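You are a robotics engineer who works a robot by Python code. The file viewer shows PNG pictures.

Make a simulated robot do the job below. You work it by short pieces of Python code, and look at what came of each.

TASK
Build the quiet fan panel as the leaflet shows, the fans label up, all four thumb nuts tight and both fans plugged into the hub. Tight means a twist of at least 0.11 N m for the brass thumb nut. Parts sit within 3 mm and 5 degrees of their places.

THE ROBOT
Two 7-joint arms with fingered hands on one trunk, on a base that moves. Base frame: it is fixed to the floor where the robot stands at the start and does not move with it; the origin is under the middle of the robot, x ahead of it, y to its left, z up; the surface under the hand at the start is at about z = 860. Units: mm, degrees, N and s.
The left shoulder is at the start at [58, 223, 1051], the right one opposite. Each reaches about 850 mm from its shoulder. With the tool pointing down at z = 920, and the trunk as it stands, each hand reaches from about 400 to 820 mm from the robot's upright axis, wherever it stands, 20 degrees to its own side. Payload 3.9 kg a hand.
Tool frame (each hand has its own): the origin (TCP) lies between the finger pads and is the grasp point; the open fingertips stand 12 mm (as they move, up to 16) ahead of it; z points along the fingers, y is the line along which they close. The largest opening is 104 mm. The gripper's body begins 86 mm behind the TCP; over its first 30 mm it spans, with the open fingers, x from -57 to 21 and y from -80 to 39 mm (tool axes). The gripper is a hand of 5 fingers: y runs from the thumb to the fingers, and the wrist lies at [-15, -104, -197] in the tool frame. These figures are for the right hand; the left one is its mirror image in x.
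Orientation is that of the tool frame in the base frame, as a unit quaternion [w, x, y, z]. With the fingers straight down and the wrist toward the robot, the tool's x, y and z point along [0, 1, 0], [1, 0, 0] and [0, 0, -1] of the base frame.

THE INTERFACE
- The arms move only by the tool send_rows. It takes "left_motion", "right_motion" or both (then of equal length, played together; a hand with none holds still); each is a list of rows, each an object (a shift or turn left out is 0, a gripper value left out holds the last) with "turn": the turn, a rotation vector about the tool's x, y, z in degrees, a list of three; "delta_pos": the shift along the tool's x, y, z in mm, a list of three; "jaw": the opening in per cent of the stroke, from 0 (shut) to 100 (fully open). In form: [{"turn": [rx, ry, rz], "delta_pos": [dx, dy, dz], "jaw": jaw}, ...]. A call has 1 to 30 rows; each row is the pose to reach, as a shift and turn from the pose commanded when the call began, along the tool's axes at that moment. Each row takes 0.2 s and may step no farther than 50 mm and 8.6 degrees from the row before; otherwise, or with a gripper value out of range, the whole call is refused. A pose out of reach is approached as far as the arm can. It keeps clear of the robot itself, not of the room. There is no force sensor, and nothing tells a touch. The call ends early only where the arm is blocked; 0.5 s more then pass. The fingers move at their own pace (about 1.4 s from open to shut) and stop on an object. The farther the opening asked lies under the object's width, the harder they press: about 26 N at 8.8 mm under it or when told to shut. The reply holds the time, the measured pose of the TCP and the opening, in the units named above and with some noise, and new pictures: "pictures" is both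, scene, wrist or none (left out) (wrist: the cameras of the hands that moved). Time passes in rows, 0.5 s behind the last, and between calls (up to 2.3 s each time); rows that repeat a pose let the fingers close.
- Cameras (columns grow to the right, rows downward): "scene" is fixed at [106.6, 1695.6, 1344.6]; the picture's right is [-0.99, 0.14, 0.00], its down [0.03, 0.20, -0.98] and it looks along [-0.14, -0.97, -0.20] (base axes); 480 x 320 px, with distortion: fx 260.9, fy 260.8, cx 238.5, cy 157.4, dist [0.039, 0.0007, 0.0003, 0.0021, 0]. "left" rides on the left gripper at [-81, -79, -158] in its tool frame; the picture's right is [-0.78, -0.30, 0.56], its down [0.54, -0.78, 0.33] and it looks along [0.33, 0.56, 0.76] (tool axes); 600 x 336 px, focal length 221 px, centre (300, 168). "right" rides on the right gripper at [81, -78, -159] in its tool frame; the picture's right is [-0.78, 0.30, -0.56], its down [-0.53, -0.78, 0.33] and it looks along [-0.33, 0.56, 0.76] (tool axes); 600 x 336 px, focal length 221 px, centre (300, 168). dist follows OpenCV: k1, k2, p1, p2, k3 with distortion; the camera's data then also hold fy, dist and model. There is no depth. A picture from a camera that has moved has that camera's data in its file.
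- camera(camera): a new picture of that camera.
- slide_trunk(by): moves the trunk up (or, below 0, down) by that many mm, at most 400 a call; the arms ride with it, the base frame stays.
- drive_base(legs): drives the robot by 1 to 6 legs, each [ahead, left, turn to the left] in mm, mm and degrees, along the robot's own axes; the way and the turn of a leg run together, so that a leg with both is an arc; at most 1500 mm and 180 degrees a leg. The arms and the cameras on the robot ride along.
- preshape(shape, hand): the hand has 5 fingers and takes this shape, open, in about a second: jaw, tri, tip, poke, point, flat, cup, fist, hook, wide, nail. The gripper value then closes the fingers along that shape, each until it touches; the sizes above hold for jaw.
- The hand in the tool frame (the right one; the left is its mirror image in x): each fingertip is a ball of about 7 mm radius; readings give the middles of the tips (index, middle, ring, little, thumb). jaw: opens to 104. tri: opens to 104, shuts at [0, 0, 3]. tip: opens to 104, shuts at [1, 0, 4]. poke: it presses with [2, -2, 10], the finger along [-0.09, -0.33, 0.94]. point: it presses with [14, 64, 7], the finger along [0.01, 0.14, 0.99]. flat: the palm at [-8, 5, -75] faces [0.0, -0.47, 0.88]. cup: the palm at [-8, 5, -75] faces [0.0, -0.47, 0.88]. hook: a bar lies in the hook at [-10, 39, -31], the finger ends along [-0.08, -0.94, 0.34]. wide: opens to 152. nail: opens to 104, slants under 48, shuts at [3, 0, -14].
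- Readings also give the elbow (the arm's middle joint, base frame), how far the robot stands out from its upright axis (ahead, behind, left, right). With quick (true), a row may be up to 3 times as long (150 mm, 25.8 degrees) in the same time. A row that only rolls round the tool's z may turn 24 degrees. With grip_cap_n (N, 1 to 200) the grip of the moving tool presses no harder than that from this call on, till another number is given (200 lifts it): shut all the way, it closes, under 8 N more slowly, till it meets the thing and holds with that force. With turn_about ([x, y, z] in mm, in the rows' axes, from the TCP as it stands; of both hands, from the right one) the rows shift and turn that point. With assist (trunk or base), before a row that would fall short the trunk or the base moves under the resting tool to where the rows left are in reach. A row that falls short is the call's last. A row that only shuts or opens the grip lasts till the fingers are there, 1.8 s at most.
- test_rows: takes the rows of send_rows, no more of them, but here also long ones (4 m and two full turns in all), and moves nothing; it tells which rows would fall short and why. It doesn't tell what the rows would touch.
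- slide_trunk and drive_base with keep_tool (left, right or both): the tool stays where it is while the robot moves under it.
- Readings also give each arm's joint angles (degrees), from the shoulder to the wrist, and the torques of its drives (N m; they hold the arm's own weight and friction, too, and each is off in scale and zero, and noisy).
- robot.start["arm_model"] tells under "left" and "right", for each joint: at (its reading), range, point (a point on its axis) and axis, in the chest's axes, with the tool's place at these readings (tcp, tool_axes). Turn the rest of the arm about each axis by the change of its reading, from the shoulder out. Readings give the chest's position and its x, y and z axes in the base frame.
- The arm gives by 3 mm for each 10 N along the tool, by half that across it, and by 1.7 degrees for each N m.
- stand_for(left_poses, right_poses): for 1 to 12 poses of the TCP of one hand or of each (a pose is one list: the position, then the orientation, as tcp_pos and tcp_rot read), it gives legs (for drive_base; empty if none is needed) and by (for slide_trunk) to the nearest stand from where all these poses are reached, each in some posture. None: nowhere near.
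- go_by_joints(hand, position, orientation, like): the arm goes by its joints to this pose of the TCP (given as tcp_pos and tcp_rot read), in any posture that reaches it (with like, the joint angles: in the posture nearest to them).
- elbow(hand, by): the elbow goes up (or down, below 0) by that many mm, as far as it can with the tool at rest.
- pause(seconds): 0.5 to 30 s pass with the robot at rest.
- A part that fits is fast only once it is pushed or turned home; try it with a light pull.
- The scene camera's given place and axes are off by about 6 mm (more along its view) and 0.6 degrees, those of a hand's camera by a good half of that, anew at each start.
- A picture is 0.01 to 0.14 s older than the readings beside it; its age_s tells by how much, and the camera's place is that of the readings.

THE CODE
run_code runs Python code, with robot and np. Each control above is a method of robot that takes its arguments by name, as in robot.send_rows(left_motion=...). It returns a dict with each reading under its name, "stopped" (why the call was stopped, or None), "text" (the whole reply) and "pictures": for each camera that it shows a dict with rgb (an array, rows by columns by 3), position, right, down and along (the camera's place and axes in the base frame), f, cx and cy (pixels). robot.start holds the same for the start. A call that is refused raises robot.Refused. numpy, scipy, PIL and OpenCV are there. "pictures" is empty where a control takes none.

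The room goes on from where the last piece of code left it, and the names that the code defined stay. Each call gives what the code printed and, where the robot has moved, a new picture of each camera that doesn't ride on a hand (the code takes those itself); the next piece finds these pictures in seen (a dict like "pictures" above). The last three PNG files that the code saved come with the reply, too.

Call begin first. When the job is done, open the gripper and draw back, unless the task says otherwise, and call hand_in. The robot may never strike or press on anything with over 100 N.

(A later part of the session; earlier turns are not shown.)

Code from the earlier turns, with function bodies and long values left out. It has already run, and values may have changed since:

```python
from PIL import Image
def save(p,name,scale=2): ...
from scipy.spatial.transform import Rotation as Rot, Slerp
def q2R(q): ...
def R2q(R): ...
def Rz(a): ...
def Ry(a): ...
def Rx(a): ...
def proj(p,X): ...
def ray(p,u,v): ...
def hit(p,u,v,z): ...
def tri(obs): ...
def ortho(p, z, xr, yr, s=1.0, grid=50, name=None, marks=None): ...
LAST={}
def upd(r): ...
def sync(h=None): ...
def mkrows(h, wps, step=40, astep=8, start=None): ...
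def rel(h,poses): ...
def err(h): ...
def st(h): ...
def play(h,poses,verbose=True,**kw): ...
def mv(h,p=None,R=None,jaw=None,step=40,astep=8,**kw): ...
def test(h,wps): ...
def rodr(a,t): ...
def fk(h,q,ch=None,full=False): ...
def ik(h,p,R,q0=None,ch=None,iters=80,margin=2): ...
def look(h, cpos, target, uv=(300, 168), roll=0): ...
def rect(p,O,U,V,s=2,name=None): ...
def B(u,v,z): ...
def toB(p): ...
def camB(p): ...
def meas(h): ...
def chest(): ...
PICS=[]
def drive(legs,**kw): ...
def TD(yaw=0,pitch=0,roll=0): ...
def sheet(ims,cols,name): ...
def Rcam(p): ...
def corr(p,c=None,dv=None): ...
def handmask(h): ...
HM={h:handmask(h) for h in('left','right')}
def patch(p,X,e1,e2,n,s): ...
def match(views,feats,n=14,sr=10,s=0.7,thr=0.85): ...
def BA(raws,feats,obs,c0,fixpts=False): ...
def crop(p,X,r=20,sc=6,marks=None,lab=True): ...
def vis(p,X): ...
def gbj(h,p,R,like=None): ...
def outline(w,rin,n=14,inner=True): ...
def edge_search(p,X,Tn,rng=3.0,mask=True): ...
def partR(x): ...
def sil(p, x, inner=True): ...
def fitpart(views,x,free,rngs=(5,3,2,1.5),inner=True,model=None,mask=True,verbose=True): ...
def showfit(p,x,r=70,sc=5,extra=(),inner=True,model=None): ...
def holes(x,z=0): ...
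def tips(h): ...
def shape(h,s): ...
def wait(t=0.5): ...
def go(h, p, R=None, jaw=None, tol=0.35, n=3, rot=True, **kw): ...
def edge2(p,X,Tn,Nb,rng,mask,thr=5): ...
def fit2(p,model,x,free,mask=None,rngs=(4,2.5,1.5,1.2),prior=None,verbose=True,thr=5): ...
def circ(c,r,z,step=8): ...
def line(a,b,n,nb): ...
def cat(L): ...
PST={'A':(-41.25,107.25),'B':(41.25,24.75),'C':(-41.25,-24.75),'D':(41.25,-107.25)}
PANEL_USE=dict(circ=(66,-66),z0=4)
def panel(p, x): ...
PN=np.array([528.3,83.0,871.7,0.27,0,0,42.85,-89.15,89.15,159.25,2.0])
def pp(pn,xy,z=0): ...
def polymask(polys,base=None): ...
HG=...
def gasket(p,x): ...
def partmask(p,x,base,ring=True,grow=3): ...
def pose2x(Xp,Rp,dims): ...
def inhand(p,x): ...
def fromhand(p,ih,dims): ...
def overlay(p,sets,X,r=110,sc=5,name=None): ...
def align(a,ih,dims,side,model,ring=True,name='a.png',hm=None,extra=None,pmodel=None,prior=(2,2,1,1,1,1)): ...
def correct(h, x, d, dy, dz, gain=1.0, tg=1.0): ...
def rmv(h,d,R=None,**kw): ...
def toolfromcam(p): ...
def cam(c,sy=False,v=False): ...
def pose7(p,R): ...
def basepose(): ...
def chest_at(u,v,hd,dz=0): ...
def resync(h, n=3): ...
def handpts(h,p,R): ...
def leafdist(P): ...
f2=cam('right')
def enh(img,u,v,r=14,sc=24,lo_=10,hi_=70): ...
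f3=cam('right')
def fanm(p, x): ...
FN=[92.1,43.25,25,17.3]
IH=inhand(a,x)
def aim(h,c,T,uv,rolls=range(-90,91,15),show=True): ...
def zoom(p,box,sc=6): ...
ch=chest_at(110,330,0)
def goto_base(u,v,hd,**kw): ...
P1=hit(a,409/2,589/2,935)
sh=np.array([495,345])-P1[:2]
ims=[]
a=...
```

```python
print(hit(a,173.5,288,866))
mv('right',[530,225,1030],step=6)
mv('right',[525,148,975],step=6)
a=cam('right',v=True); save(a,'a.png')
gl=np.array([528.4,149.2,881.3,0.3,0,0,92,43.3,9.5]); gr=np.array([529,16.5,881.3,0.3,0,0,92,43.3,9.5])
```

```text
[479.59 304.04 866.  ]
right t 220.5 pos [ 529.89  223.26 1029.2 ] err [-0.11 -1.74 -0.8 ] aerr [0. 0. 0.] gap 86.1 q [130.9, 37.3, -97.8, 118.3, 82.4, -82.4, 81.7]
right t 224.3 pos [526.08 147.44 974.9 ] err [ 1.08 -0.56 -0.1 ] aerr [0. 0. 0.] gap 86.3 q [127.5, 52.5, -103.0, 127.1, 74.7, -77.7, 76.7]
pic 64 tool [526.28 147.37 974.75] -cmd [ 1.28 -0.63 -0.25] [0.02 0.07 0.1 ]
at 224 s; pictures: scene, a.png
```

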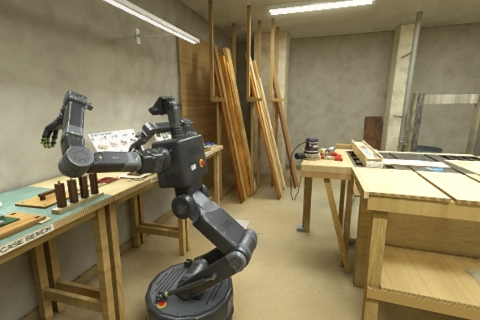

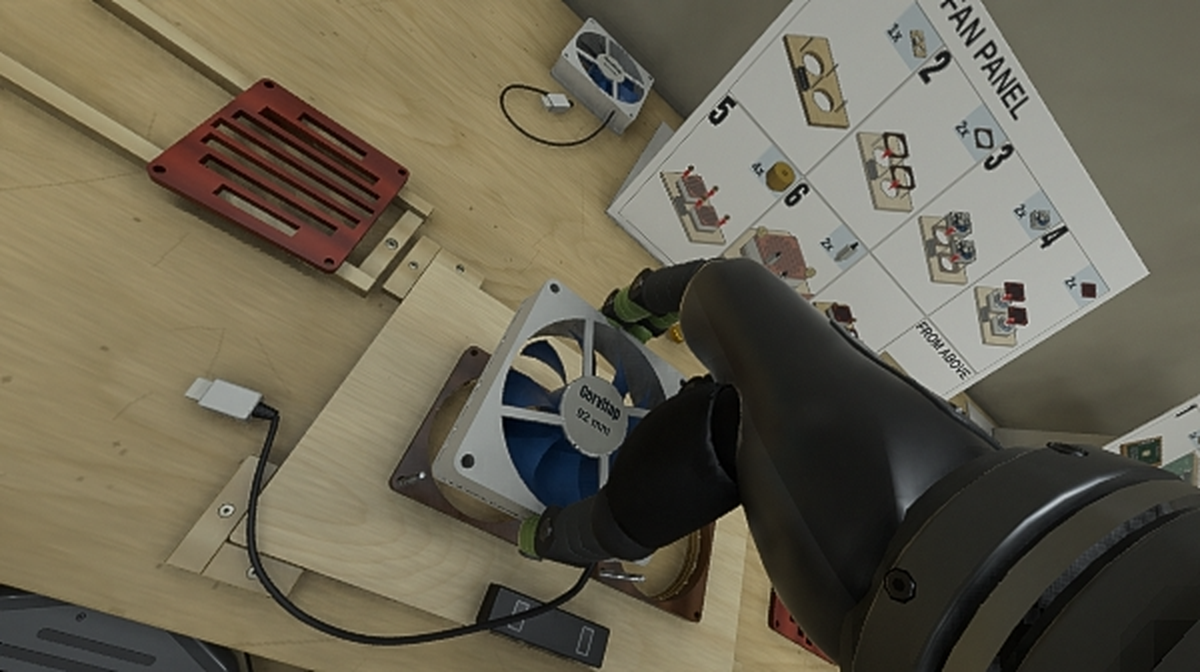

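```python
def panel2(p,x):
    R=partR(x); c=R.T@(p['position']-x[:3])
    L=[line((x[8],-120,0),(x[8],120,0),40,(-1,0,0)),line((x[7],50,0),(x[7],120,0),14,(1,0,0)),line((x[7],-50,0),(x[7],-120,0),14,(1,0,0)),
        line((-50,x[9],0),(50,x[9],0),20,(0,-1,0)),line((-50,-x[9],0),(50,-x[9],0),20,(0,1,0))]
    for sg in(-1,1):
        L+=[line((x[7],sg*128,0),(x[7],sg*156,0),6,(1,0,0)),line((x[8],sg*128,0),(x[8],sg*156,0),6,(-1,0,0)),line((-86,sg*x[9],0),(-58,sg*x[9],0),6,(0,-sg,0)),line((86,sg*x[9],0),(58,sg*x[9],0),6,(0,-sg,0))]
    for s in PST.values():
        d=c[:2]-s; d/=np.linalg.norm(d); n=np.array([-d[1],d[0]])
        for sg in(-1,1):
            q=np.array(s)+sg*n*x[10]; L.append(line((*q,PANEL_USE['z0']),(*q,47),8,(0,0,0)))
    X,T,N=cat(L); return X@R.T+x[:3],T@R.T,N@R.T
PANEL_USE['z0']=14
x,pn,d,dy=align(a,IH,FN,1,fanm,ring=False,pmodel=panel2,prior=(1,1,1,.5,1,1)); IH=inhand(a,x); print(IH[0])
```

```text
fit [529.05 147.54 980.14 -90.04   0.33   1.93  92.1   43.25  25.    17.3 ] n 83 med 0.188 sd [0.25 0.14 0.5  0.15 0.4  0.3 ]
fit [529.62  82.88 871.11   0.34   0.     0.    42.85 -89.15  89.15 159.25   2.  ] n 102 med 0.093 sd [0.1  0.05 0.14 0.05]
hole-stud [ 0.24 -0.24 34.59] [-0.31 -0.76 32.3 ] mean [-0.03 -0.5  33.44] dyaw -0.37 tilt [0.33 1.93]
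[ 0.18  2.77 -5.39]
at 224 s; pictures: a.png
```

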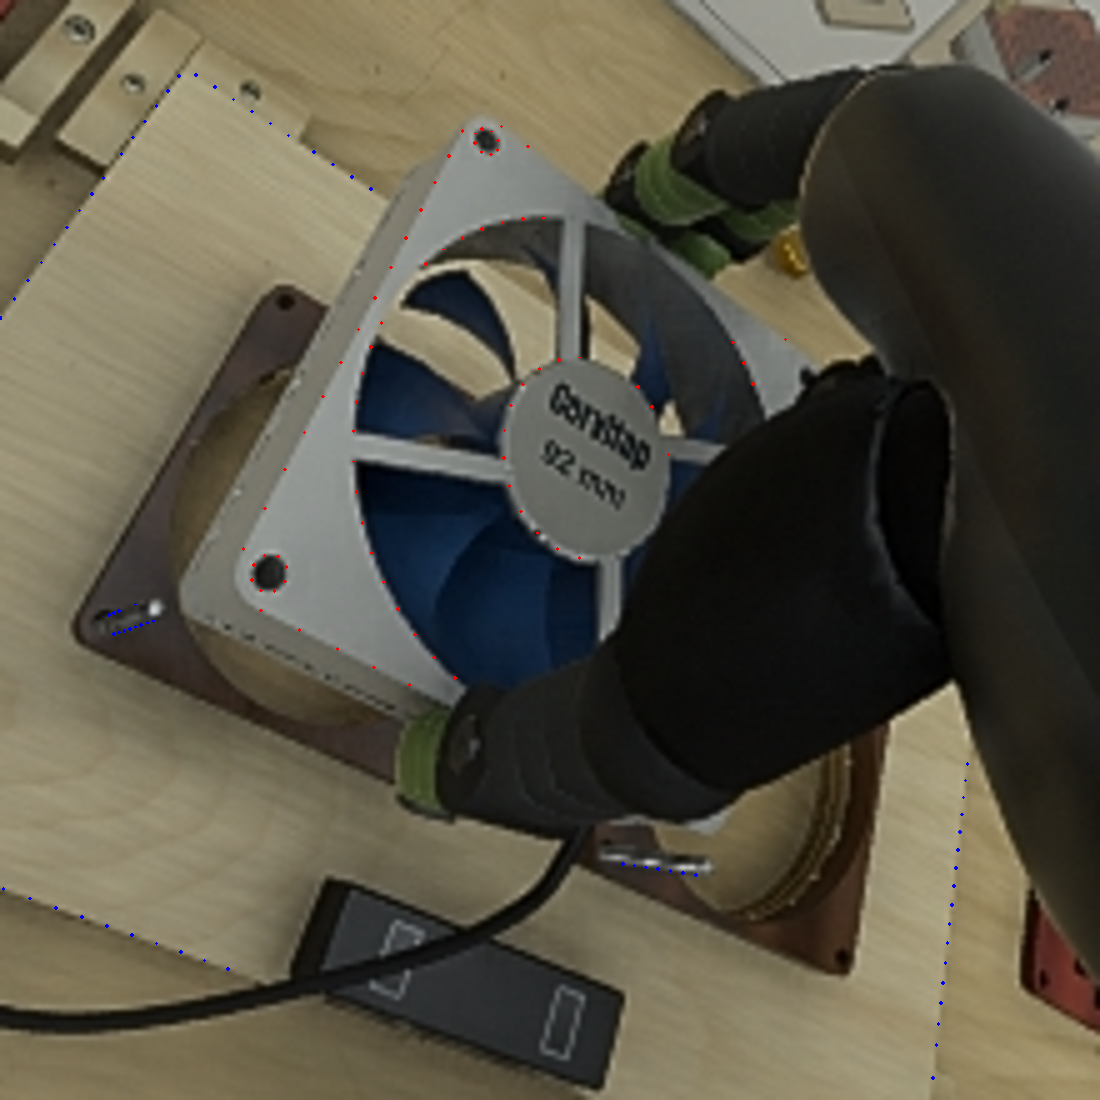

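```python
def fanm2(p,x):
    R=partR(x); c=R.T@(p['position']-x[:3]); P,N=outline(x[6],x[7],inner=False)
    v=((c[:2]-P)*N).sum(1)>12
    T=np.c_[-N[:,1],N[:,0],0*N[:,0]]
    X=np.c_[P,np.where(v,-x[8],0)]
    return cat([fanm(p,x),(X@R.T+x[:3],T@R.T,0*T)])
x,pn,d,dy=align(a,IH,FN,1,fanm2,ring=False,pmodel=panel2,prior=(1,1,1,.5,1,1),name=None)
correct('right',x,d,dy,5,1.0,0.9)
a=cam('right'); x,pn,d,dy=align(a,IH,FN,1,fanm2,ring=False,pmodel=panel2,prior=(1,1,1,.5,1,1)); print(inhand(a,x)[0])
_=align(a,IH,FN,1,fanm,ring=False,pmodel=panel2,prior=(1,1,1,.5,1,1),name=None)
```

```text
fit [528.49 147.8  981.29 -90.28  -0.43   1.88  92.1   43.25  25.    17.3 ] n 107 med 0.132 sd [0.12 0.07 0.29 0.11 0.19 0.17]
fit [529.62  82.88 871.11   0.35   0.     0.    42.85 -89.15  89.15 159.25   2.  ] n 101 med 0.093 sd [0.1  0.05 0.14 0.05]
hole-stud [-0.48  0.16 36.26] [-1.38 -0.68 32.92] mean [-0.93 -0.26 34.59] dyaw -0.60 tilt [-0.43  1.88]
right t 226.4 pos [525.87 147.9  944.9 ] err [ 0.06 -0.89 -0.52] aerr [ 0.17  0.13 -0.09] gap 87.1 q [123.8, 51.6, -105.7, 128.5, 68.6, -76.5, 79.4]
fit [529.04 148.13 951.83 -88.48  -0.24  -0.05  92.1   43.25  25.    17.3 ] n 110 med 0.13 sd [0.1  0.08 0.26 0.11 0.18 0.16]
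fit [529.83  82.17 870.29   0.29   0.     0.    42.85 -89.15  89.15 159.25   2.  ] n 96 med 0.084 sd [0.08 0.05 0.14 0.04]
hole-stud [-1.42 -0.96  6.08] [0.32 0.84 5.8 ] mean [-0.55 -0.06  5.94] dyaw 1.23 tilt [-0.24 -0.05]
[-0.19  1.98 -6.73]
fit [529.61 147.9  950.52 -88.22   0.6    0.51  92.1   43.25  25.    17.3 ] n 85 med 0.143 sd [0.22 0.13 0.45 0.14 0.38 0.31]
fit [529.83  82.17 870.29   0.29   0.     0.    42.85 -89.15  89.15 159.25   2.  ] n 96 med 0.084 sd [0.08 0.05 0.14 0.04]
hole-stud [-0.67 -1.13  4.56] [1.43 1.05 4.69] mean [ 0.38 -0.04  4.63] dyaw 1.49 tilt [0.6  0.51]
at 226 s; pictures: scene, a.png
```

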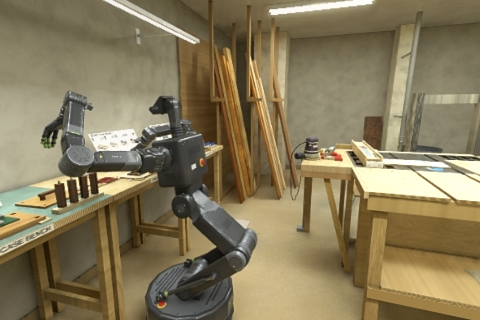

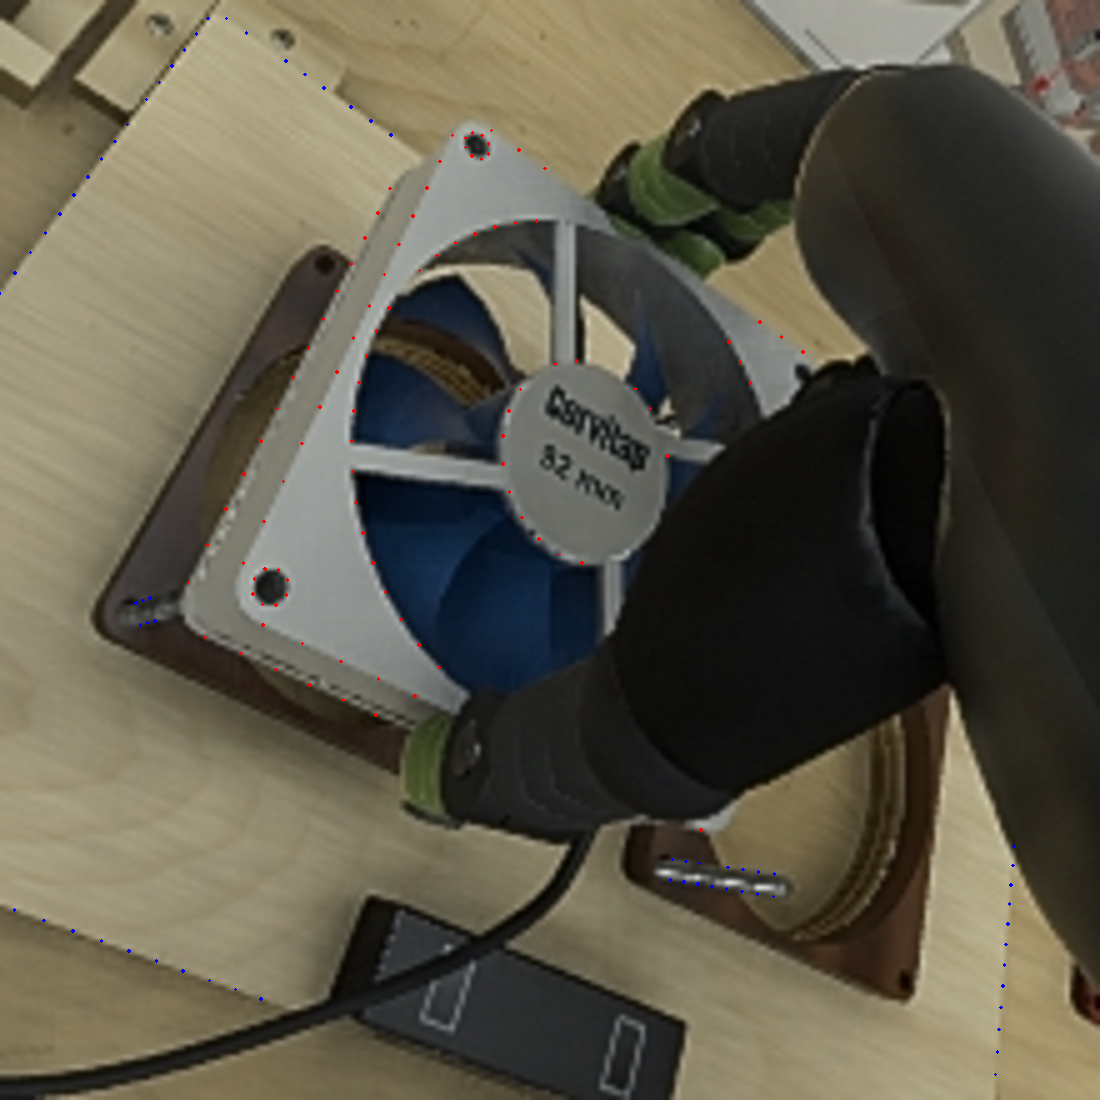

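```python
for i in range(5):
    wait(0.7); a=cam('right'); x=fit2(a,fanm2,fromhand(a,IH,FN),[0,1,2,3,4,5],HG,verbose=False); ih=inhand(a,x)
    print(LAST['time_s'],ih[0],Rot.from_matrix(ih[1]@IH[1].T).as_rotvec(degrees=True),LAST['right_finger_gap'],np.array(LAST['right_fingertips'])[[0,1,4]].ravel())
```

```text
227.1 [-0.52  2.15 -6.94] [ 1.02 -0.61 -1.62] 85.5 [  8.   50.8   3.7  -9.5  52.    4.9  -1.5 -49.4   4.2]
227.8 [-0.52  2.16 -6.96] [ 0.99 -0.62 -1.65] 85.4 [  8.   50.8   3.7  -9.5  52.    4.9  -1.5 -49.4   4.2]
228.5 [-0.53  2.18 -6.9 ] [ 1.   -0.66 -1.65] 85.4 [  8.   50.8   3.7  -9.5  52.    4.9  -1.5 -49.4   4.2]
229.2 [-0.17  2.   -6.96] [ 0.87 -0.4  -1.41] 86.4 [  8.   50.8   3.7  -9.5  52.    4.9  -1.5 -49.4   4.2]
229.9 [-0.18  2.03 -6.89] [ 0.8  -0.42 -1.43] 86.9 [  8.   50.8   3.7  -9.5  52.    4.9  -1.5 -49.4   4.2]
at 230 s; pictures: scene
```

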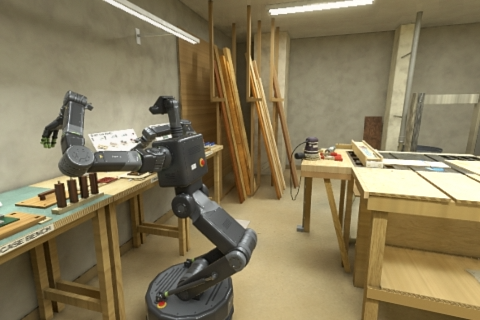

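```python
def align2(a,ih,dims,side,models,**kw):
    import io,contextlib
    out=[]
    for m in models:
        with contextlib.redirect_stdout(io.StringIO()): out.append(align(a,ih,dims,side,m,**kw))
    x=np.mean([o[0] for o in out],0); d=np.mean([o[2] for o in out],0); dy=np.mean([o[3] for o in out])
    print('d',[o[2] for o in out],'dy',[round(o[3],2) for o in out],'tilt',[o[0][4:6] for o in out],'ih',inhand(a,x)[0])
    return x,out[0][1],d,dy
FA=dict(ring=False,pmodel=panel2,prior=(1,1,1,.7,1,1))
for i in range(4):
    a=cam('right'); x,pn,d,dy=align2(a,IH,FN,1,[fanm,fanm2],**FA); IH=inhand(a,x)
    if np.linalg.norm(d[:2])<0.45 and abs(dy)<0.3: break
    correct('right',x,d,dy,3,0.9,0.5)
if np.linalg.norm(d[:2])<0.6 and abs(dy)<0.4:
    rmv('right',[-d[0],-d[1],-d[2]-6],step=1.5)
    a=cam('right',v=True); x,pn,d,dy=align2(a,IH,FN,1,[fanm,fanm2],**FA)
```

```text
d [array([ 0.44, -0.05,  5.29]), array([-0.52,  0.02,  6.49])] dy [np.float64(1.77), np.float64(1.5)] tilt [array([0.72, 0.43]), array([-0.15,  0.08])] ih [-0.29  2.32 -6.26]
right t 230.5 pos [526.37 148.24 942.9 ] err [ 0.48 -0.69  0.36] aerr [-0.04  0.07  0.2 ] gap 86.9 q [123.5, 51.0, -106.0, 128.6, 67.9, -77.3, 80.9]
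d [array([ 0.65, -0.95,  1.84]), array([-0.09, -0.87,  2.84])] dy [np.float64(0.64), np.float64(0.4)] tilt [array([ 0.33, -0.2 ]), array([-0.29, -0.5 ])] ih [-0.29  2.29 -6.25]
right t 231.1 pos [526.82 148.45 943.4 ] err [ 1.18 -1.26  0.2 ] aerr [-0.21  0.04  0.  ] gap 86.9 q [123.5, 50.5, -105.8, 128.4, 68.2, -77.8, 81.7]
d [array([0.03, 0.63, 2.59]), array([-0.5 ,  0.54,  3.47])] dy [np.float64(-0.13), np.float64(-0.33)] tilt [array([0.05, 0.2 ]), array([-0.33, -0.3 ])] ih [-0.26  2.25 -6.29]
right t 231.5 pos [527.56 149.24 945.1 ] err [1.72 0.07 1.93] aerr [-0.24  0.11 -0.21] gap 86.9 q [123.6, 50.6, -105.8, 128.4, 68.3, -77.8, 81.5]
d [array([0.53, 0.04, 3.37]), array([-0.11,  0.06,  4.25])] dy [np.float64(-0.08), np.float64(-0.29)] tilt [array([0.26, 0.01]), array([-0.25, -0.34])] ih [-0.27  2.27 -6.32]
right t 233.2 pos [527.15 148.94 934.3 ] err [ 1.52 -0.18  0.94] aerr [-0.24  0.11 -0.21] gap 86.9 q [122.2, 50.7, -106.4, 128.9, 66.4, -77.4, 82.4]
pic 75 tool [525.91 148.66 933.58] -cmd [ 0.29 -0.46  0.23] [-0.23  0.09 -0.21]
d [array([-0.17, -0.11, -7.52]), array([-0.89, -0.09, -6.47])] dy [np.float64(-0.06), np.float64(-0.28)] tilt [array([0.27, 0.02]), array([-0.31, -0.4 ])] ih [-0.23  2.24 -6.33]
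at 233 s; pictures: scene, a.png
```

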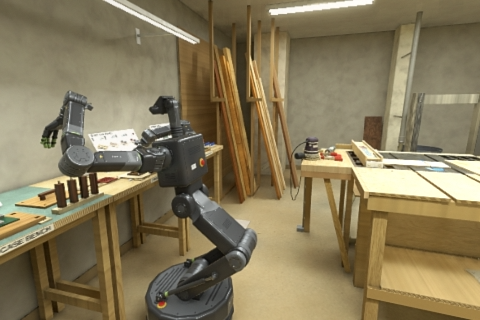

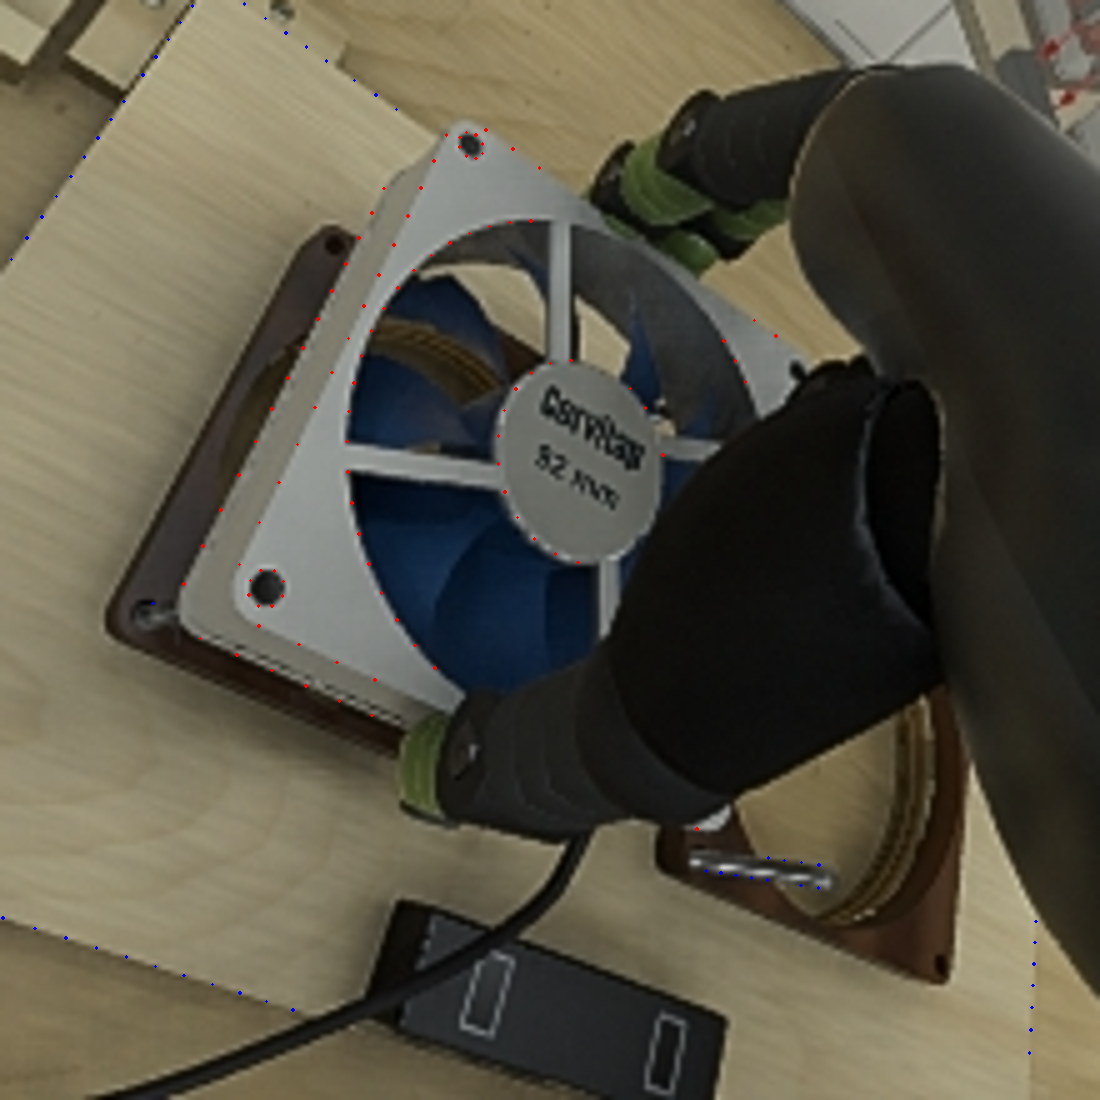

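```python
rmv('right',[0.3,0,-20],step=3)
a=cam('right',v=True); x,pn,d,dy=align2(a,IH,FN,1,[fanm,fanm2],**FA)
if abs(inhand(a,x)[0][2]-IH[0][2])<1:
    rmv('right',[0,0,-14.5],step=2.5)
    a=cam('right',v=True); x,pn,d,dy=align2(a,IH,FN,1,[fanm,fanm2],**FA)
```

```text
right t 235.4 pos [526.05 147.98 914.7 ] err [ 0.12 -1.14  1.34] aerr [-0.24  0.12 -0.05] gap 85.7 q [119.7, 50.7, -107.5, 129.5, 62.8, -76.5, 84.0]
pic 76 tool [526.35 149.29 914.73] -cmd [0.43 0.18 1.37] [-0.26  0.09 -0.1 ]
d [array([  0.19,   0.31, -26.66]), array([ -0.24,   0.35, -26.03])] dy [np.float64(-0.62), np.float64(-0.78)] tilt [array([0.23, 0.66]), array([-0.1 ,  0.45])] ih [-0.36  2.47 -6.27]
right t 237.0 pos [528.33 148.05 900.3 ] err [ 2.4  -1.06  1.44] aerr [-0.24  0.11 -0.21] gap 84.8 q [117.6, 50.4, -108.3, 129.6, 60.1, -75.9, 85.3]
pic 77 tool [526.86 150.02 899.51] -cmd [0.93 0.9  0.66] [-0.07  0.18 -0.17]
d [array([  0.8 ,   0.72, -41.14]), array([  0.46,   0.71, -40.51])] dy [np.float64(-0.05), np.float64(-0.15)] tilt [array([0.07, 0.74]), array([-0.14,  0.45])] ih [-0.4   2.5  -6.29]
at 237 s; pictures: scene, a.png
```

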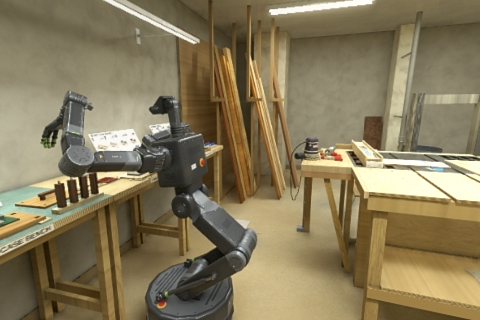

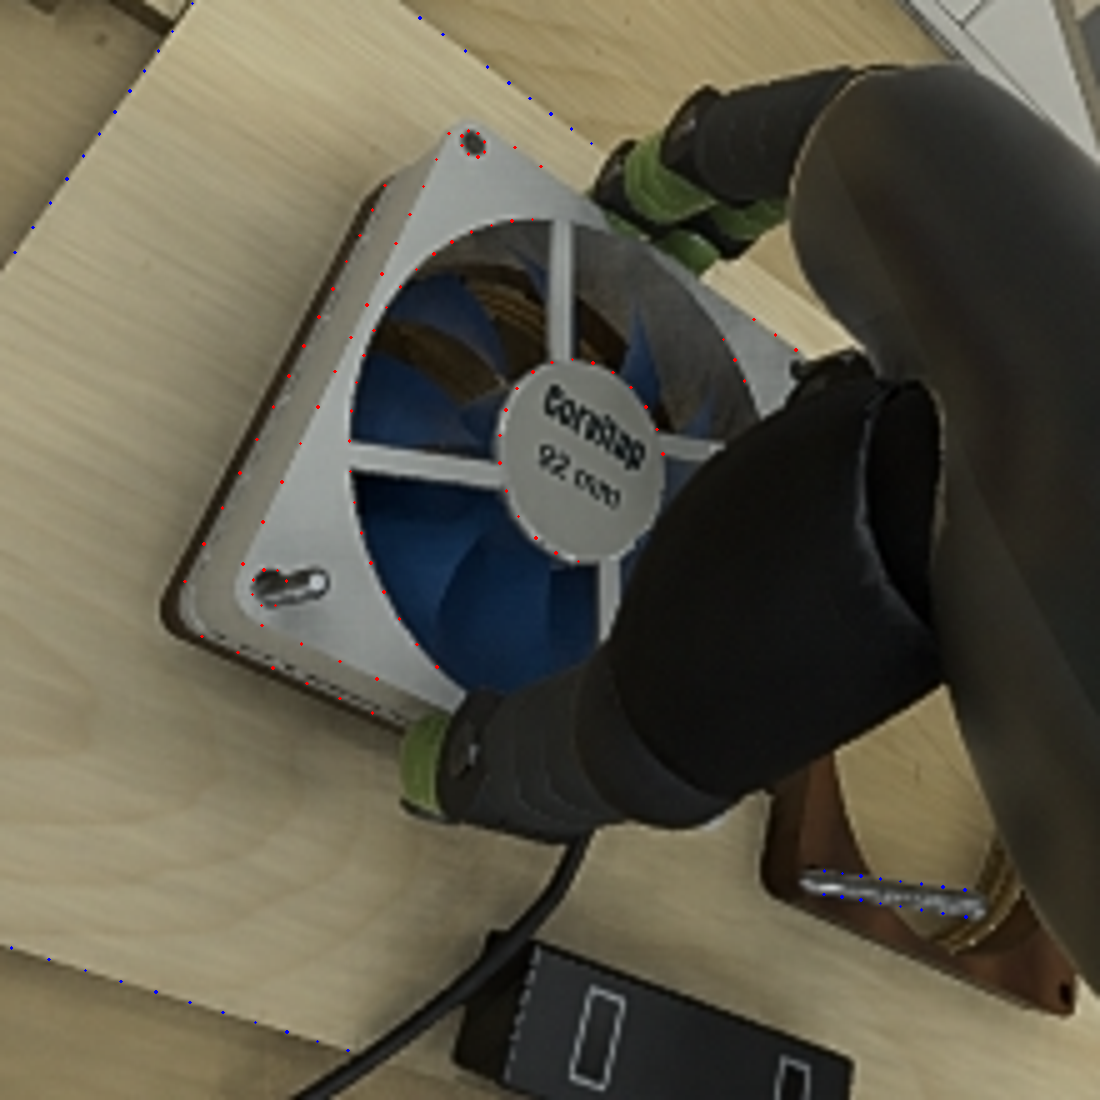

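```python
rmv('right',[0,0,-1]); mv('right',jaw=100); print(LAST['right_finger_gap']); rmv('right',[0,0,50],step=10); rmv('right',[30,0,40])
a=cam('right',v=True); save(a,'a.png')
fl=fit2(a,fanm,[528,149,906,-90,0,0]+FN,[0,1,2,3,4,5]); pn=fit2(a,panel2,PN,[0,1,2,3],partmask(a,fl,HM['right'],False)); print(fl[:3]-pp(pn,(0,66)))
```

```text
right t 237.6 pos [527.71 148.2  900.  ] err [ 1.78 -0.91  2.14] aerr [-0.17 -0.2  -0.1 ] gap 84.8 q [117.5, 50.5, -108.4, 129.8, 59.8, -76.0, 85.5]
right t 239.3 pos [525.39 148.45 897.9 ] err [-0.54 -0.67  0.04] aerr [-0.24  0.12 -0.11] gap 103.8 q [117.4, 50.4, -108.4, 129.7, 59.8, -75.9, 85.5]
103.8
right t 240.7 pos [526.43 149.04 948.4 ] err [ 0.51 -0.07  0.54] aerr [ 0.05 -0.07 -0.11] gap 103.6 q [125.7, 50.6, -106.4, 128.6, 69.5, -77.6, 81.5]
right t 242.2 pos [557.46 148.06 987.5 ] err [ 1.53 -1.06 -0.36] aerr [-0.05 -0.01 -0.11] gap 103.6 q [127.6, 48.4, -103.3, 119.9, 75.2, -78.2, 73.9]
pic 78 tool [557.54 148.27 988.18] -cmd [ 1.61 -0.84  0.32] [-0.15 -0.15 -0.1 ]
fit [529.08 148.29 906.23 -89.8    0.42  -0.21  92.1   43.25  25.    17.3 ] n 141 med 0.094 sd [0.05 0.09 0.31 0.09 0.36 0.27]
fit [529.54  82.   871.37   0.27   0.     0.    42.85 -89.15  89.15 159.25   2.  ] n 108 med 0.083 sd [0.06 0.05 0.12 0.03]
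[-0.15  0.29 34.85]
at 242 s; pictures: scene, a.png
```

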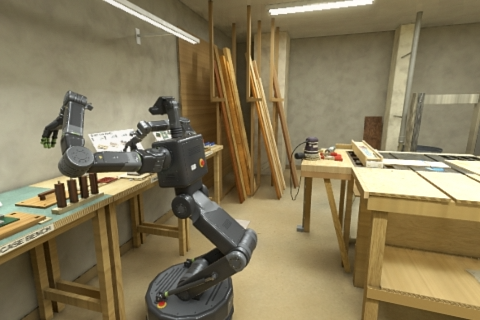

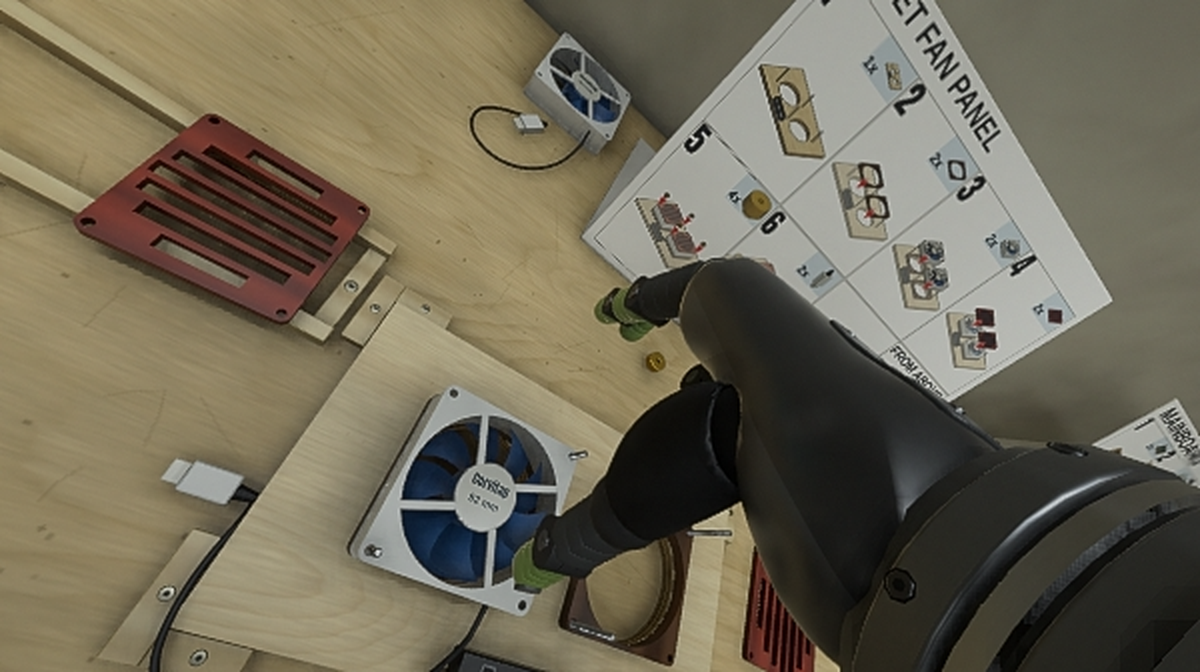

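```python
mv('right',[520,100,1030],TD(45))
goto_base(30,60,0)
mv('right',[500,-150,950],TD(60)); resync('right',2)
n1=cam('right',v=True)
mv('right',[520,-200,930],TD(30)); n2=cam('right',v=True)
save(n1,'a.png');save(n2,'b.png')
for j in (50,35,20,10):
    mv('right',jaw=j,verbose=False); wait(); print(j,LAST['right_finger_gap'],LAST['right_fingertips'])
```

```text
right t 243.9 pos [ 519.24   98.46 1030.1 ] err [-0.76 -1.54  0.1 ] aerr [ 0.54 -0.21  0.36] gap 103.6 q [126.7, 66.5, -94.5, 113.7, 107.0, -67.7, 4.4]
base None [52.5, 42.3, -25.0] [29.7  60.52  0.  ]
(np.float64(29.70440634779254), np.float64(60.524278133037015), 0.0) elbows [ 195.39  583.55 1127.1 ] [ 213.26 -455.44 1141.9 ]
right t 248.0 pos [ 499.25 -148.3   950.4 ] err [-0.75  1.7   0.4 ] aerr [ 0.22 -0.12 -0.03] gap 103.6 q [113.8, 64.3, -95.4, 110.2, 109.1, -59.9, -16.0]
resync [0.16 2.7  0.4 ] [ 0.16 -0.12 -0.03]
pic 79 tool [ 500.17 -147.11  950.47] -cmd [0.02 0.19 0.07] [-0.08  0.02  0.03]
right t 250.4 pos [ 519.9  -201.57  929.4 ] err [-0.1  -1.57 -0.6 ] aerr [-0.07  0.14  0.03] gap 103.6 q [117.4, 69.9, -102.0, 114.8, 88.3, -57.3, 17.3]
pic 80 tool [ 520.55 -199.82  930.44] -cmd [0.55 0.18 0.44] [-0.03  0.11  0.04]
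50 51.6 [[9.0, 32.5, 3.5], [-7.7, 33.0, 4.3], [-25.2, -7.2, -56.2], [-36.0, -7.2, -62.7], [0.0, -33.9, 2.9]]
35 36.2 [[8.9, 25.3, 4.7], [-7.7, 25.2, 3.7], [-24.7, -6.5, -55.2], [-36.7, -7.7, -61.7], [-0.5, -25.9, 2.3]]
20 19.9 [[9.3, 17.0, 4.3], [-9.1, 16.3, 4.0], [-25.2, -7.0, -56.2], [-36.7, -7.7, -61.7], [-0.3, -17.7, 3.6]]
10 10.7 [[9.0, 11.7, 4.2], [-9.2, 12.2, 4.0], [-25.2, -6.7, -54.8], [-35.8, -7.4, -61.8], [0.0, -12.6, 2.5]]
at 258 s; pictures: scene, a.png, b.png
```

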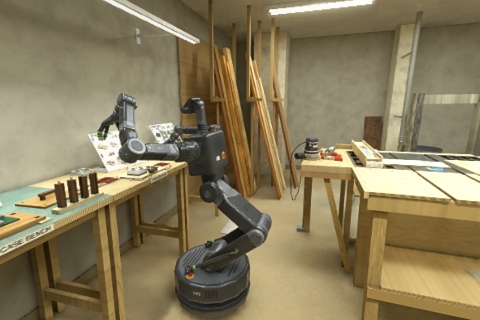

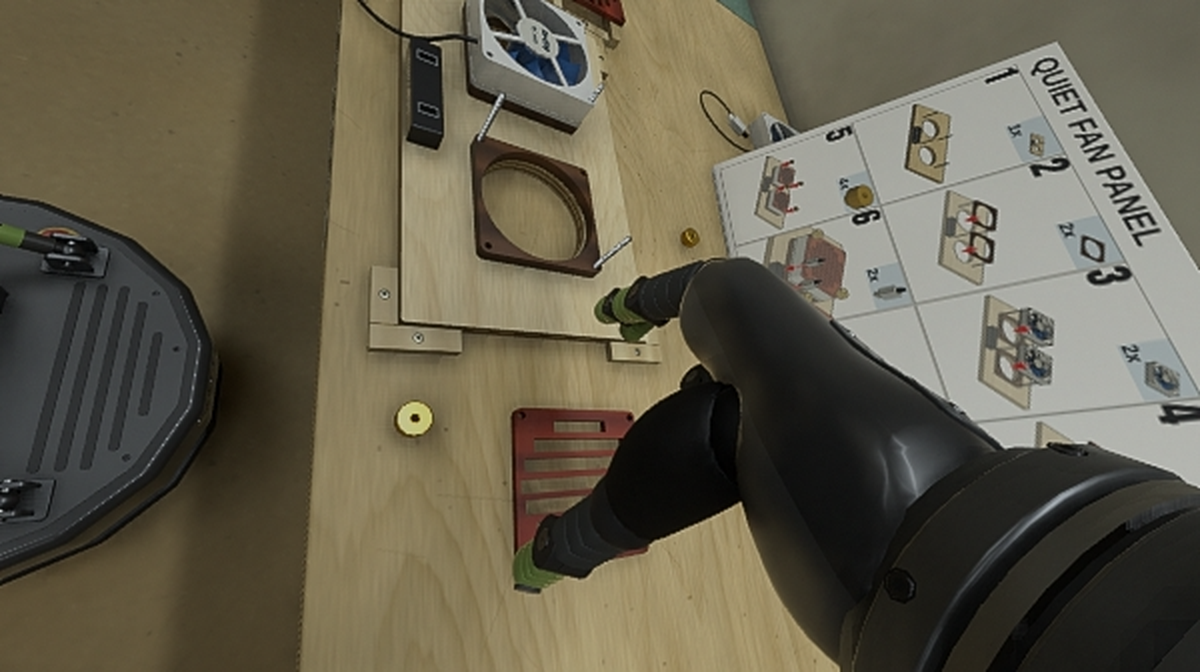

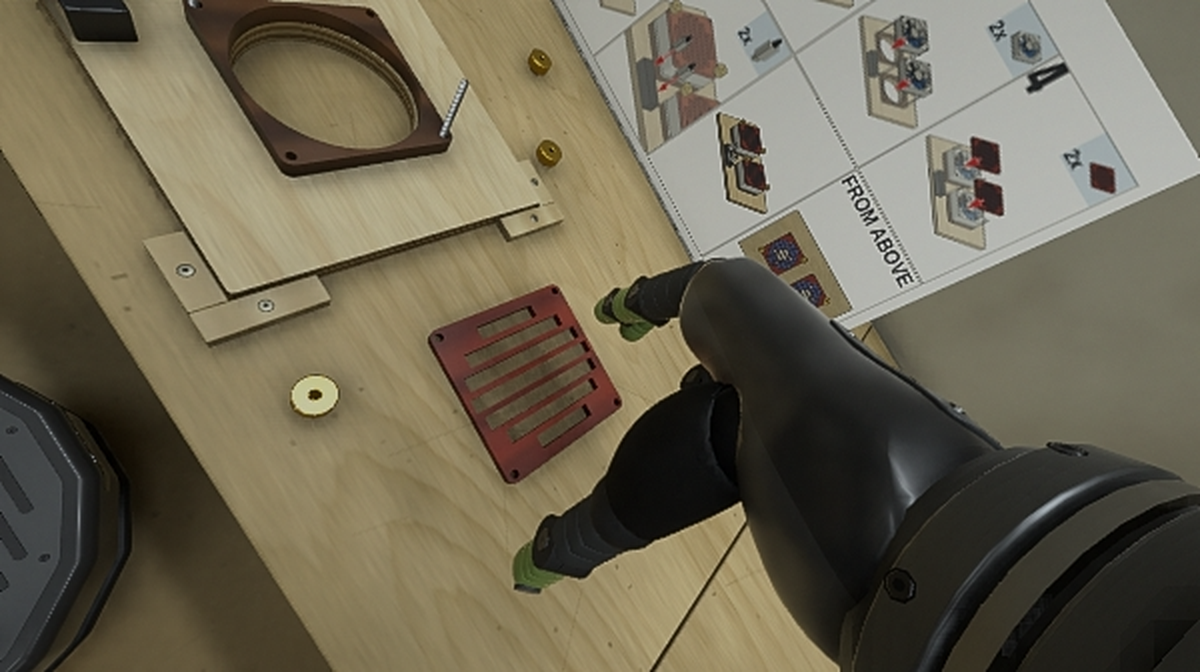

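```python
def nutm(p,x):
    # x: cx,cy,ztop,_,rx,ry,r,rhole,hhead
    R=partR(x); c=R.T@(p['position']-x[:3])
    X,T,N=circ((0,0),x[6],0,12); v=((c[:2]-X[:,:2])*N[:,:2]).sum(1)>0
    Xb=X.copy(); Xb[v,2]=-x[8]
    Xh,Th,Nh=circ((0,0),x[7],0,30)
    X,T,N=cat([(Xb,T,0*N),(Xh,Th,Nh)]); return X@R.T+x[:3],T@R.T,N@R.T
ims=[]
for p,x0 in [(n1,(448,-129)),(n2,(448,-129)),(n2,(653.2,-39.4)),(f2,(766,443)),(f3,(766,443))]:
    x=fit2(p,nutm,[*x0,871.5,0,0,0,9,2,7],[0,1,6,7,8],rngs=(3,2,1.5),prior=[3,3,1,.5,2]); ims.append(crop(p,x[:3],20,8,list(nutm(p,x)[0])))
GR=[92,43,5]
def grille(p,x):
    X,T=sil(p,x,False); P,N=outline(x[6],x[7],inner=False); R=partR(x)
    L=[(X,T,np.c_[N,0*N[:,0]]@R.T)]
    for s in((-1,1),(1,-1),(1,1),(-1,-1)):
        Xh,Th,Nh=circ(np.array(s)*41.25,2.5,0,45); L.append((Xh@R.T+x[:3],Th@R.T,Nh@R.T))
    return cat(L)
for p in (n1,n2,PICS[0]):
    x=fit2(p,grille,[549,-170,865,-2.5,0,0]+GR,[0,1,2,3,8]); ims.append(crop(p,x[:3],53,3,list(grille(p,x)[0])))
sheet(ims,4,'a.png')
```

```text
fit [ 447.09 -128.72  871.5     0.      0.      0.      8.25    2.05    0.86] n 47 med 0.046 sd [0.08 0.08 0.08 0.08 0.8 ]
fit [ 448.38 -128.31  871.5     0.      0.      0.      8.29    2.28    0.64] n 47 med 0.06 sd [0.07 0.08 0.06 0.09 0.93]
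fit [654.12 -39.02 871.5    0.     0.     0.     8.68   1.6    7.6 ] n 47 med 0.09 sd [0.2  0.15 0.15 0.2  0.41]
fit [768.6  441.63 871.5    0.     0.     0.     8.82   1.77   7.24] n 47 med 0.11 sd [0.08 0.11 0.08 0.1  0.37]
fit [767.51 442.32 871.5    0.     0.     0.     9.13   2.3   -1.58] n 47 med 0.196 sd [0.1  0.1  0.13 0.08 0.92]
fit [ 550.29 -170.36  862.08   -2.75    0.      0.     92.     43.      5.16] n 28 med 0.088 sd [ 5.87  2.32 11.91  0.22  1.44]
fit [ 550.17 -170.64  865.61   -2.85    0.      0.     92.     43.      5.46] n 84 med 0.065 sd [0.25 0.06 0.29 0.1  0.47]
fit [ 547.48 -171.01  864.56   -2.99    0.      0.     92.     43.      5.98] n 58 med 0.1 sd [0.45 0.58 1.21 0.19 1.08]
at 258 s; pictures: a.png
```

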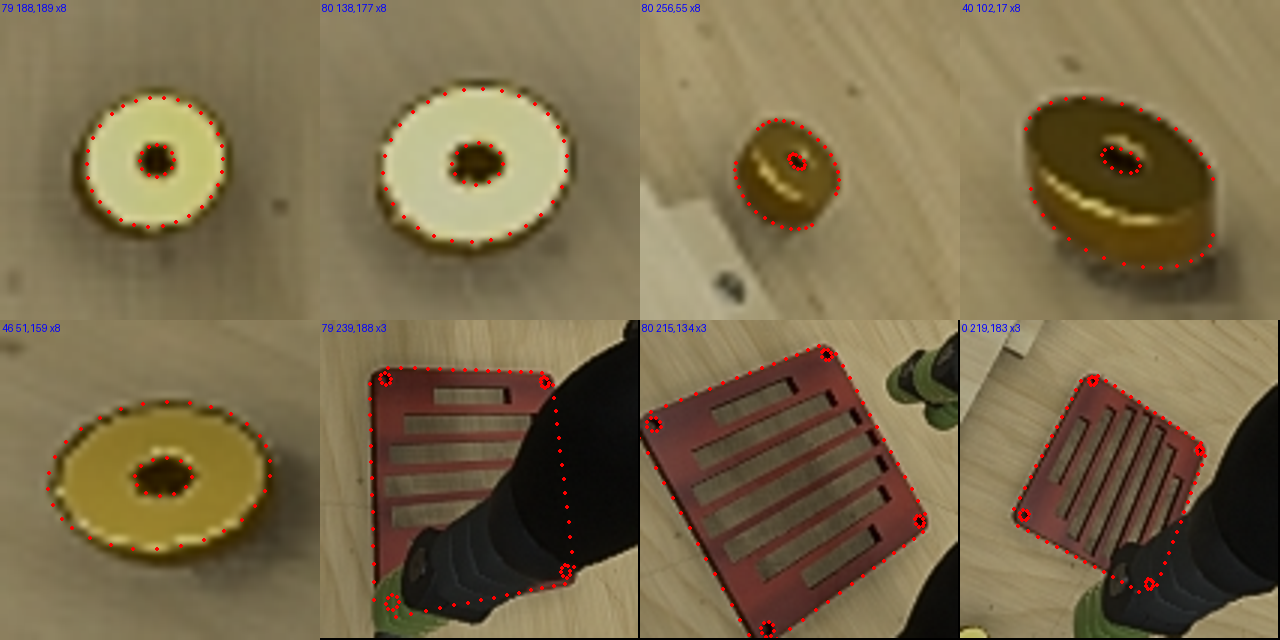

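```python
mv('right',[447.7,-128.6,910],TD(45),jaw=35,step=25); wait(0.5)
a=cam('right',v=True); x=fit2(a,nutm,[447.7,-128.6,872,0,0,0,9,2,8],[0,1],rngs=(3,2,1.5),mask=np.ones((336,600),np.uint8)); save(a,'a.png')
mv('right',[447.7,-128.6,872.7],step=7)
a=cam('right',v=True); i1=crop(a,np.array([447.7,-128.6,872]),40,8)
mv('right',jaw=0,grip_cap_n=8); wait(0.7); print(LAST['right_finger_gap'],LAST['right_fingertips'])
rmv('right',[0,0,24],step=6)
a=cam('right',v=True); sheet([i1,crop(a,a['tool'][0],40,8,[a['tool'][0]])],2,'b.png')
```

```text
right t 259.4 pos [ 447.19 -129.88  910.7 ] err [-0.51 -1.28  0.7 ] aerr [-0.11  0.02  0.04] gap 36.8 q [113.8, 69.2, -101.1, 128.8, 86.4, -54.0, 17.4]
pic 81 tool [ 446.42 -129.49  910.39] -cmd [-1.28 -0.89  0.39] [-0.19  0.18 -0.04]
fit [ 445.49 -129.59  872.      0.      0.      0.      9.      2.      8.  ] n 42 med 0.148 sd [0.09 0.09]
right t 261.4 pos [ 446.21 -129.45  873.2 ] err [-1.49 -0.85  0.5 ] aerr [0.02 0.11 0.04] gap 36.8 q [108.7, 69.4, -103.2, 129.2, 79.9, -49.8, 18.9]
pic 82 tool [ 446.55 -129.6   874.25] -cmd [-1.15 -1.    1.55] [-0.21  0.15 -0.01]
right t 263.2 pos [ 448.43 -130.18  872.8 ] err [ 0.73 -1.58  0.1 ] aerr [0.02 0.11 0.04] gap 11.0 q [108.6, 69.3, -103.3, 129.1, 79.7, -49.8, 19.0]
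11.0 [[8.2, 10.7, 4.1], [-8.4, 10.3, 4.2], [-25.4, -6.8, -62.4], [-36.2, -7.8, -68.3], [0.3, -13.8, 2.8]]
right t 265.2 pos [ 448.64 -129.2   897.6 ] err [ 0.94 -0.6   0.9 ] aerr [0.02 0.11 0.04] gap 11.0 q [111.0, 69.4, -100.8, 128.8, 84.0, -52.8, 17.7]
pic 83 tool [ 447.06 -129.89  895.58] -cmd [-0.64 -1.29 -1.12] [-0.18  0.24  0.01]
at 265 s; pictures: scene, a.png, b.png
```

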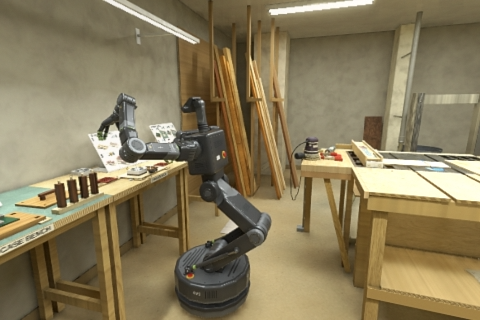

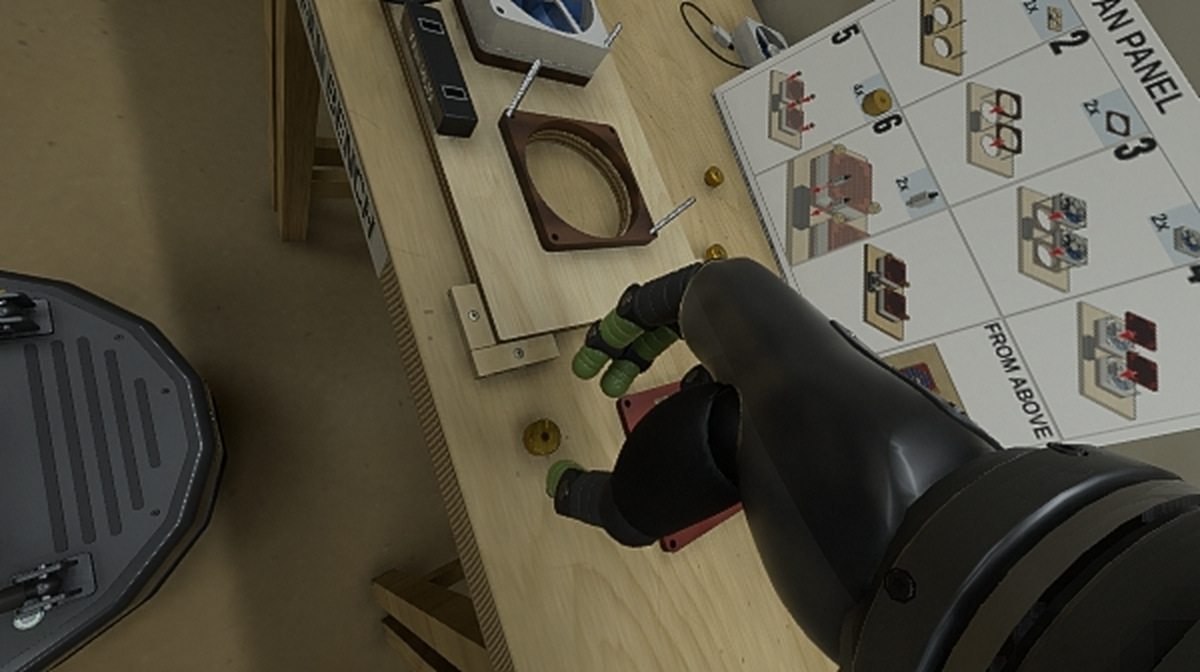

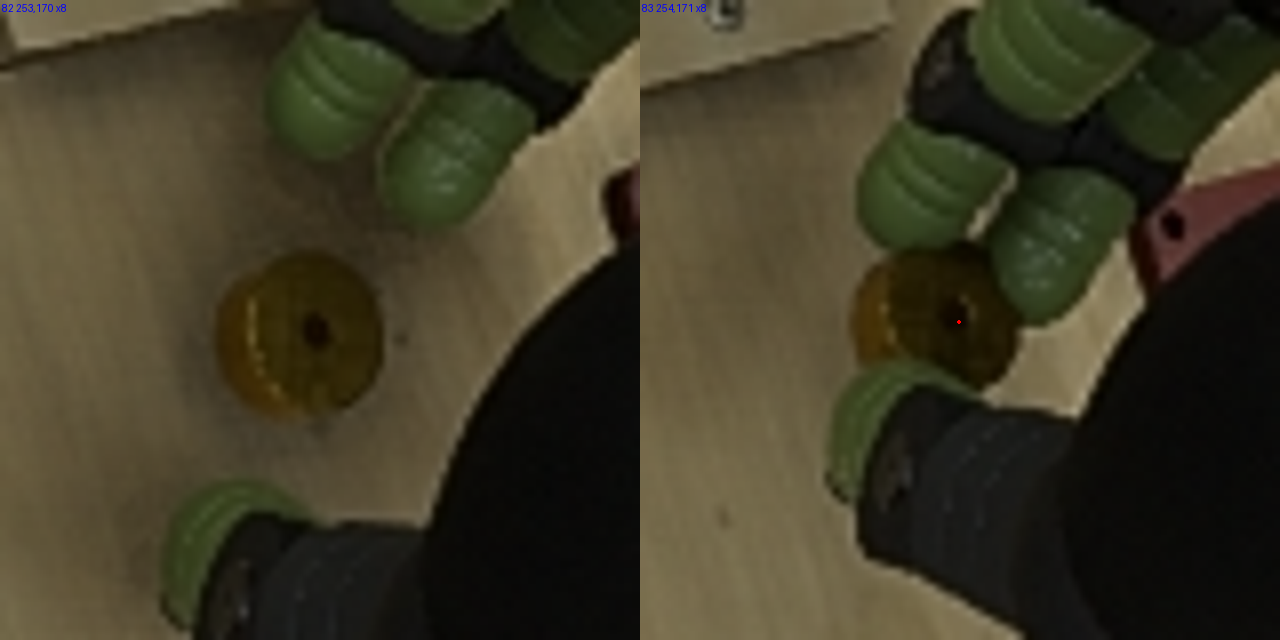

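```python
mv('right',[470,-150,950],step=20)
p,R=np.array([670,-120,873.]),TD(45); print(leafdist(handpts('right',p,R)).min())
mv('right',[670,-120,930],step=30)
mv('right',[670,-120,872.5],step=7)
a=cam('right',v=True); i1=crop(a,a['tool'][0],40,8)
mv('right',jaw=35); rmv('right',[0,0,50],step=10)
a=cam('right',v=True); sheet([i1,crop(a,np.array([670,-120,872]),40,8,[np.array([670,-120,872])])],2,'b.png')
```

```text
right t 266.5 pos [ 470.19 -151.04  950.9 ] err [ 0.19 -1.04  0.9 ] aerr [0.02 0.11 0.04] gap 11.0 q [115.2, 69.4, -95.5, 121.9, 95.5, -59.4, 9.0]
12.418461199239102
right t 268.4 pos [ 670.16 -120.13  930.4 ] err [ 0.16 -0.13  0.4 ] aerr [-0.19  0.27 -0.05] gap 9.1 q [108.6, 39.5, -97.4, 73.6, 106.2, -55.7, -13.7]
right t 270.6 pos [ 669.8 -120.3  874. ] err [-0.2 -0.3  1.5] aerr [-0.09  0.13 -0.05] gap 9.7 q [104.1, 40.1, -99.9, 75.0, 104.4, -49.2, -14.1]
pic 84 tool [ 669.71 -120.8   873.02] -cmd [-0.29 -0.8   0.52] [-0.13  0.26 -0.05]
right t 272.4 pos [ 669.08 -120.42  872.8 ] err [-0.92 -0.42  0.3 ] aerr [-0.09  0.13 -0.05] gap 37.5 q [104.0, 40.1, -99.9, 75.0, 104.3, -49.2, -14.1]
right t 273.8 pos [ 669.71 -120.35  924.6 ] err [-0.29 -0.35  2.1 ] aerr [-0.09  0.13 -0.05] gap 37.5 q [107.9, 39.8, -97.1, 74.0, 105.5, -55.1, -13.5]
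pic 85 tool [ 668.76 -120.87  924.1 ] -cmd [-1.24 -0.87  1.6 ] [-0.08  0.12 -0.06]
at 274 s; pictures: scene, b.png
```

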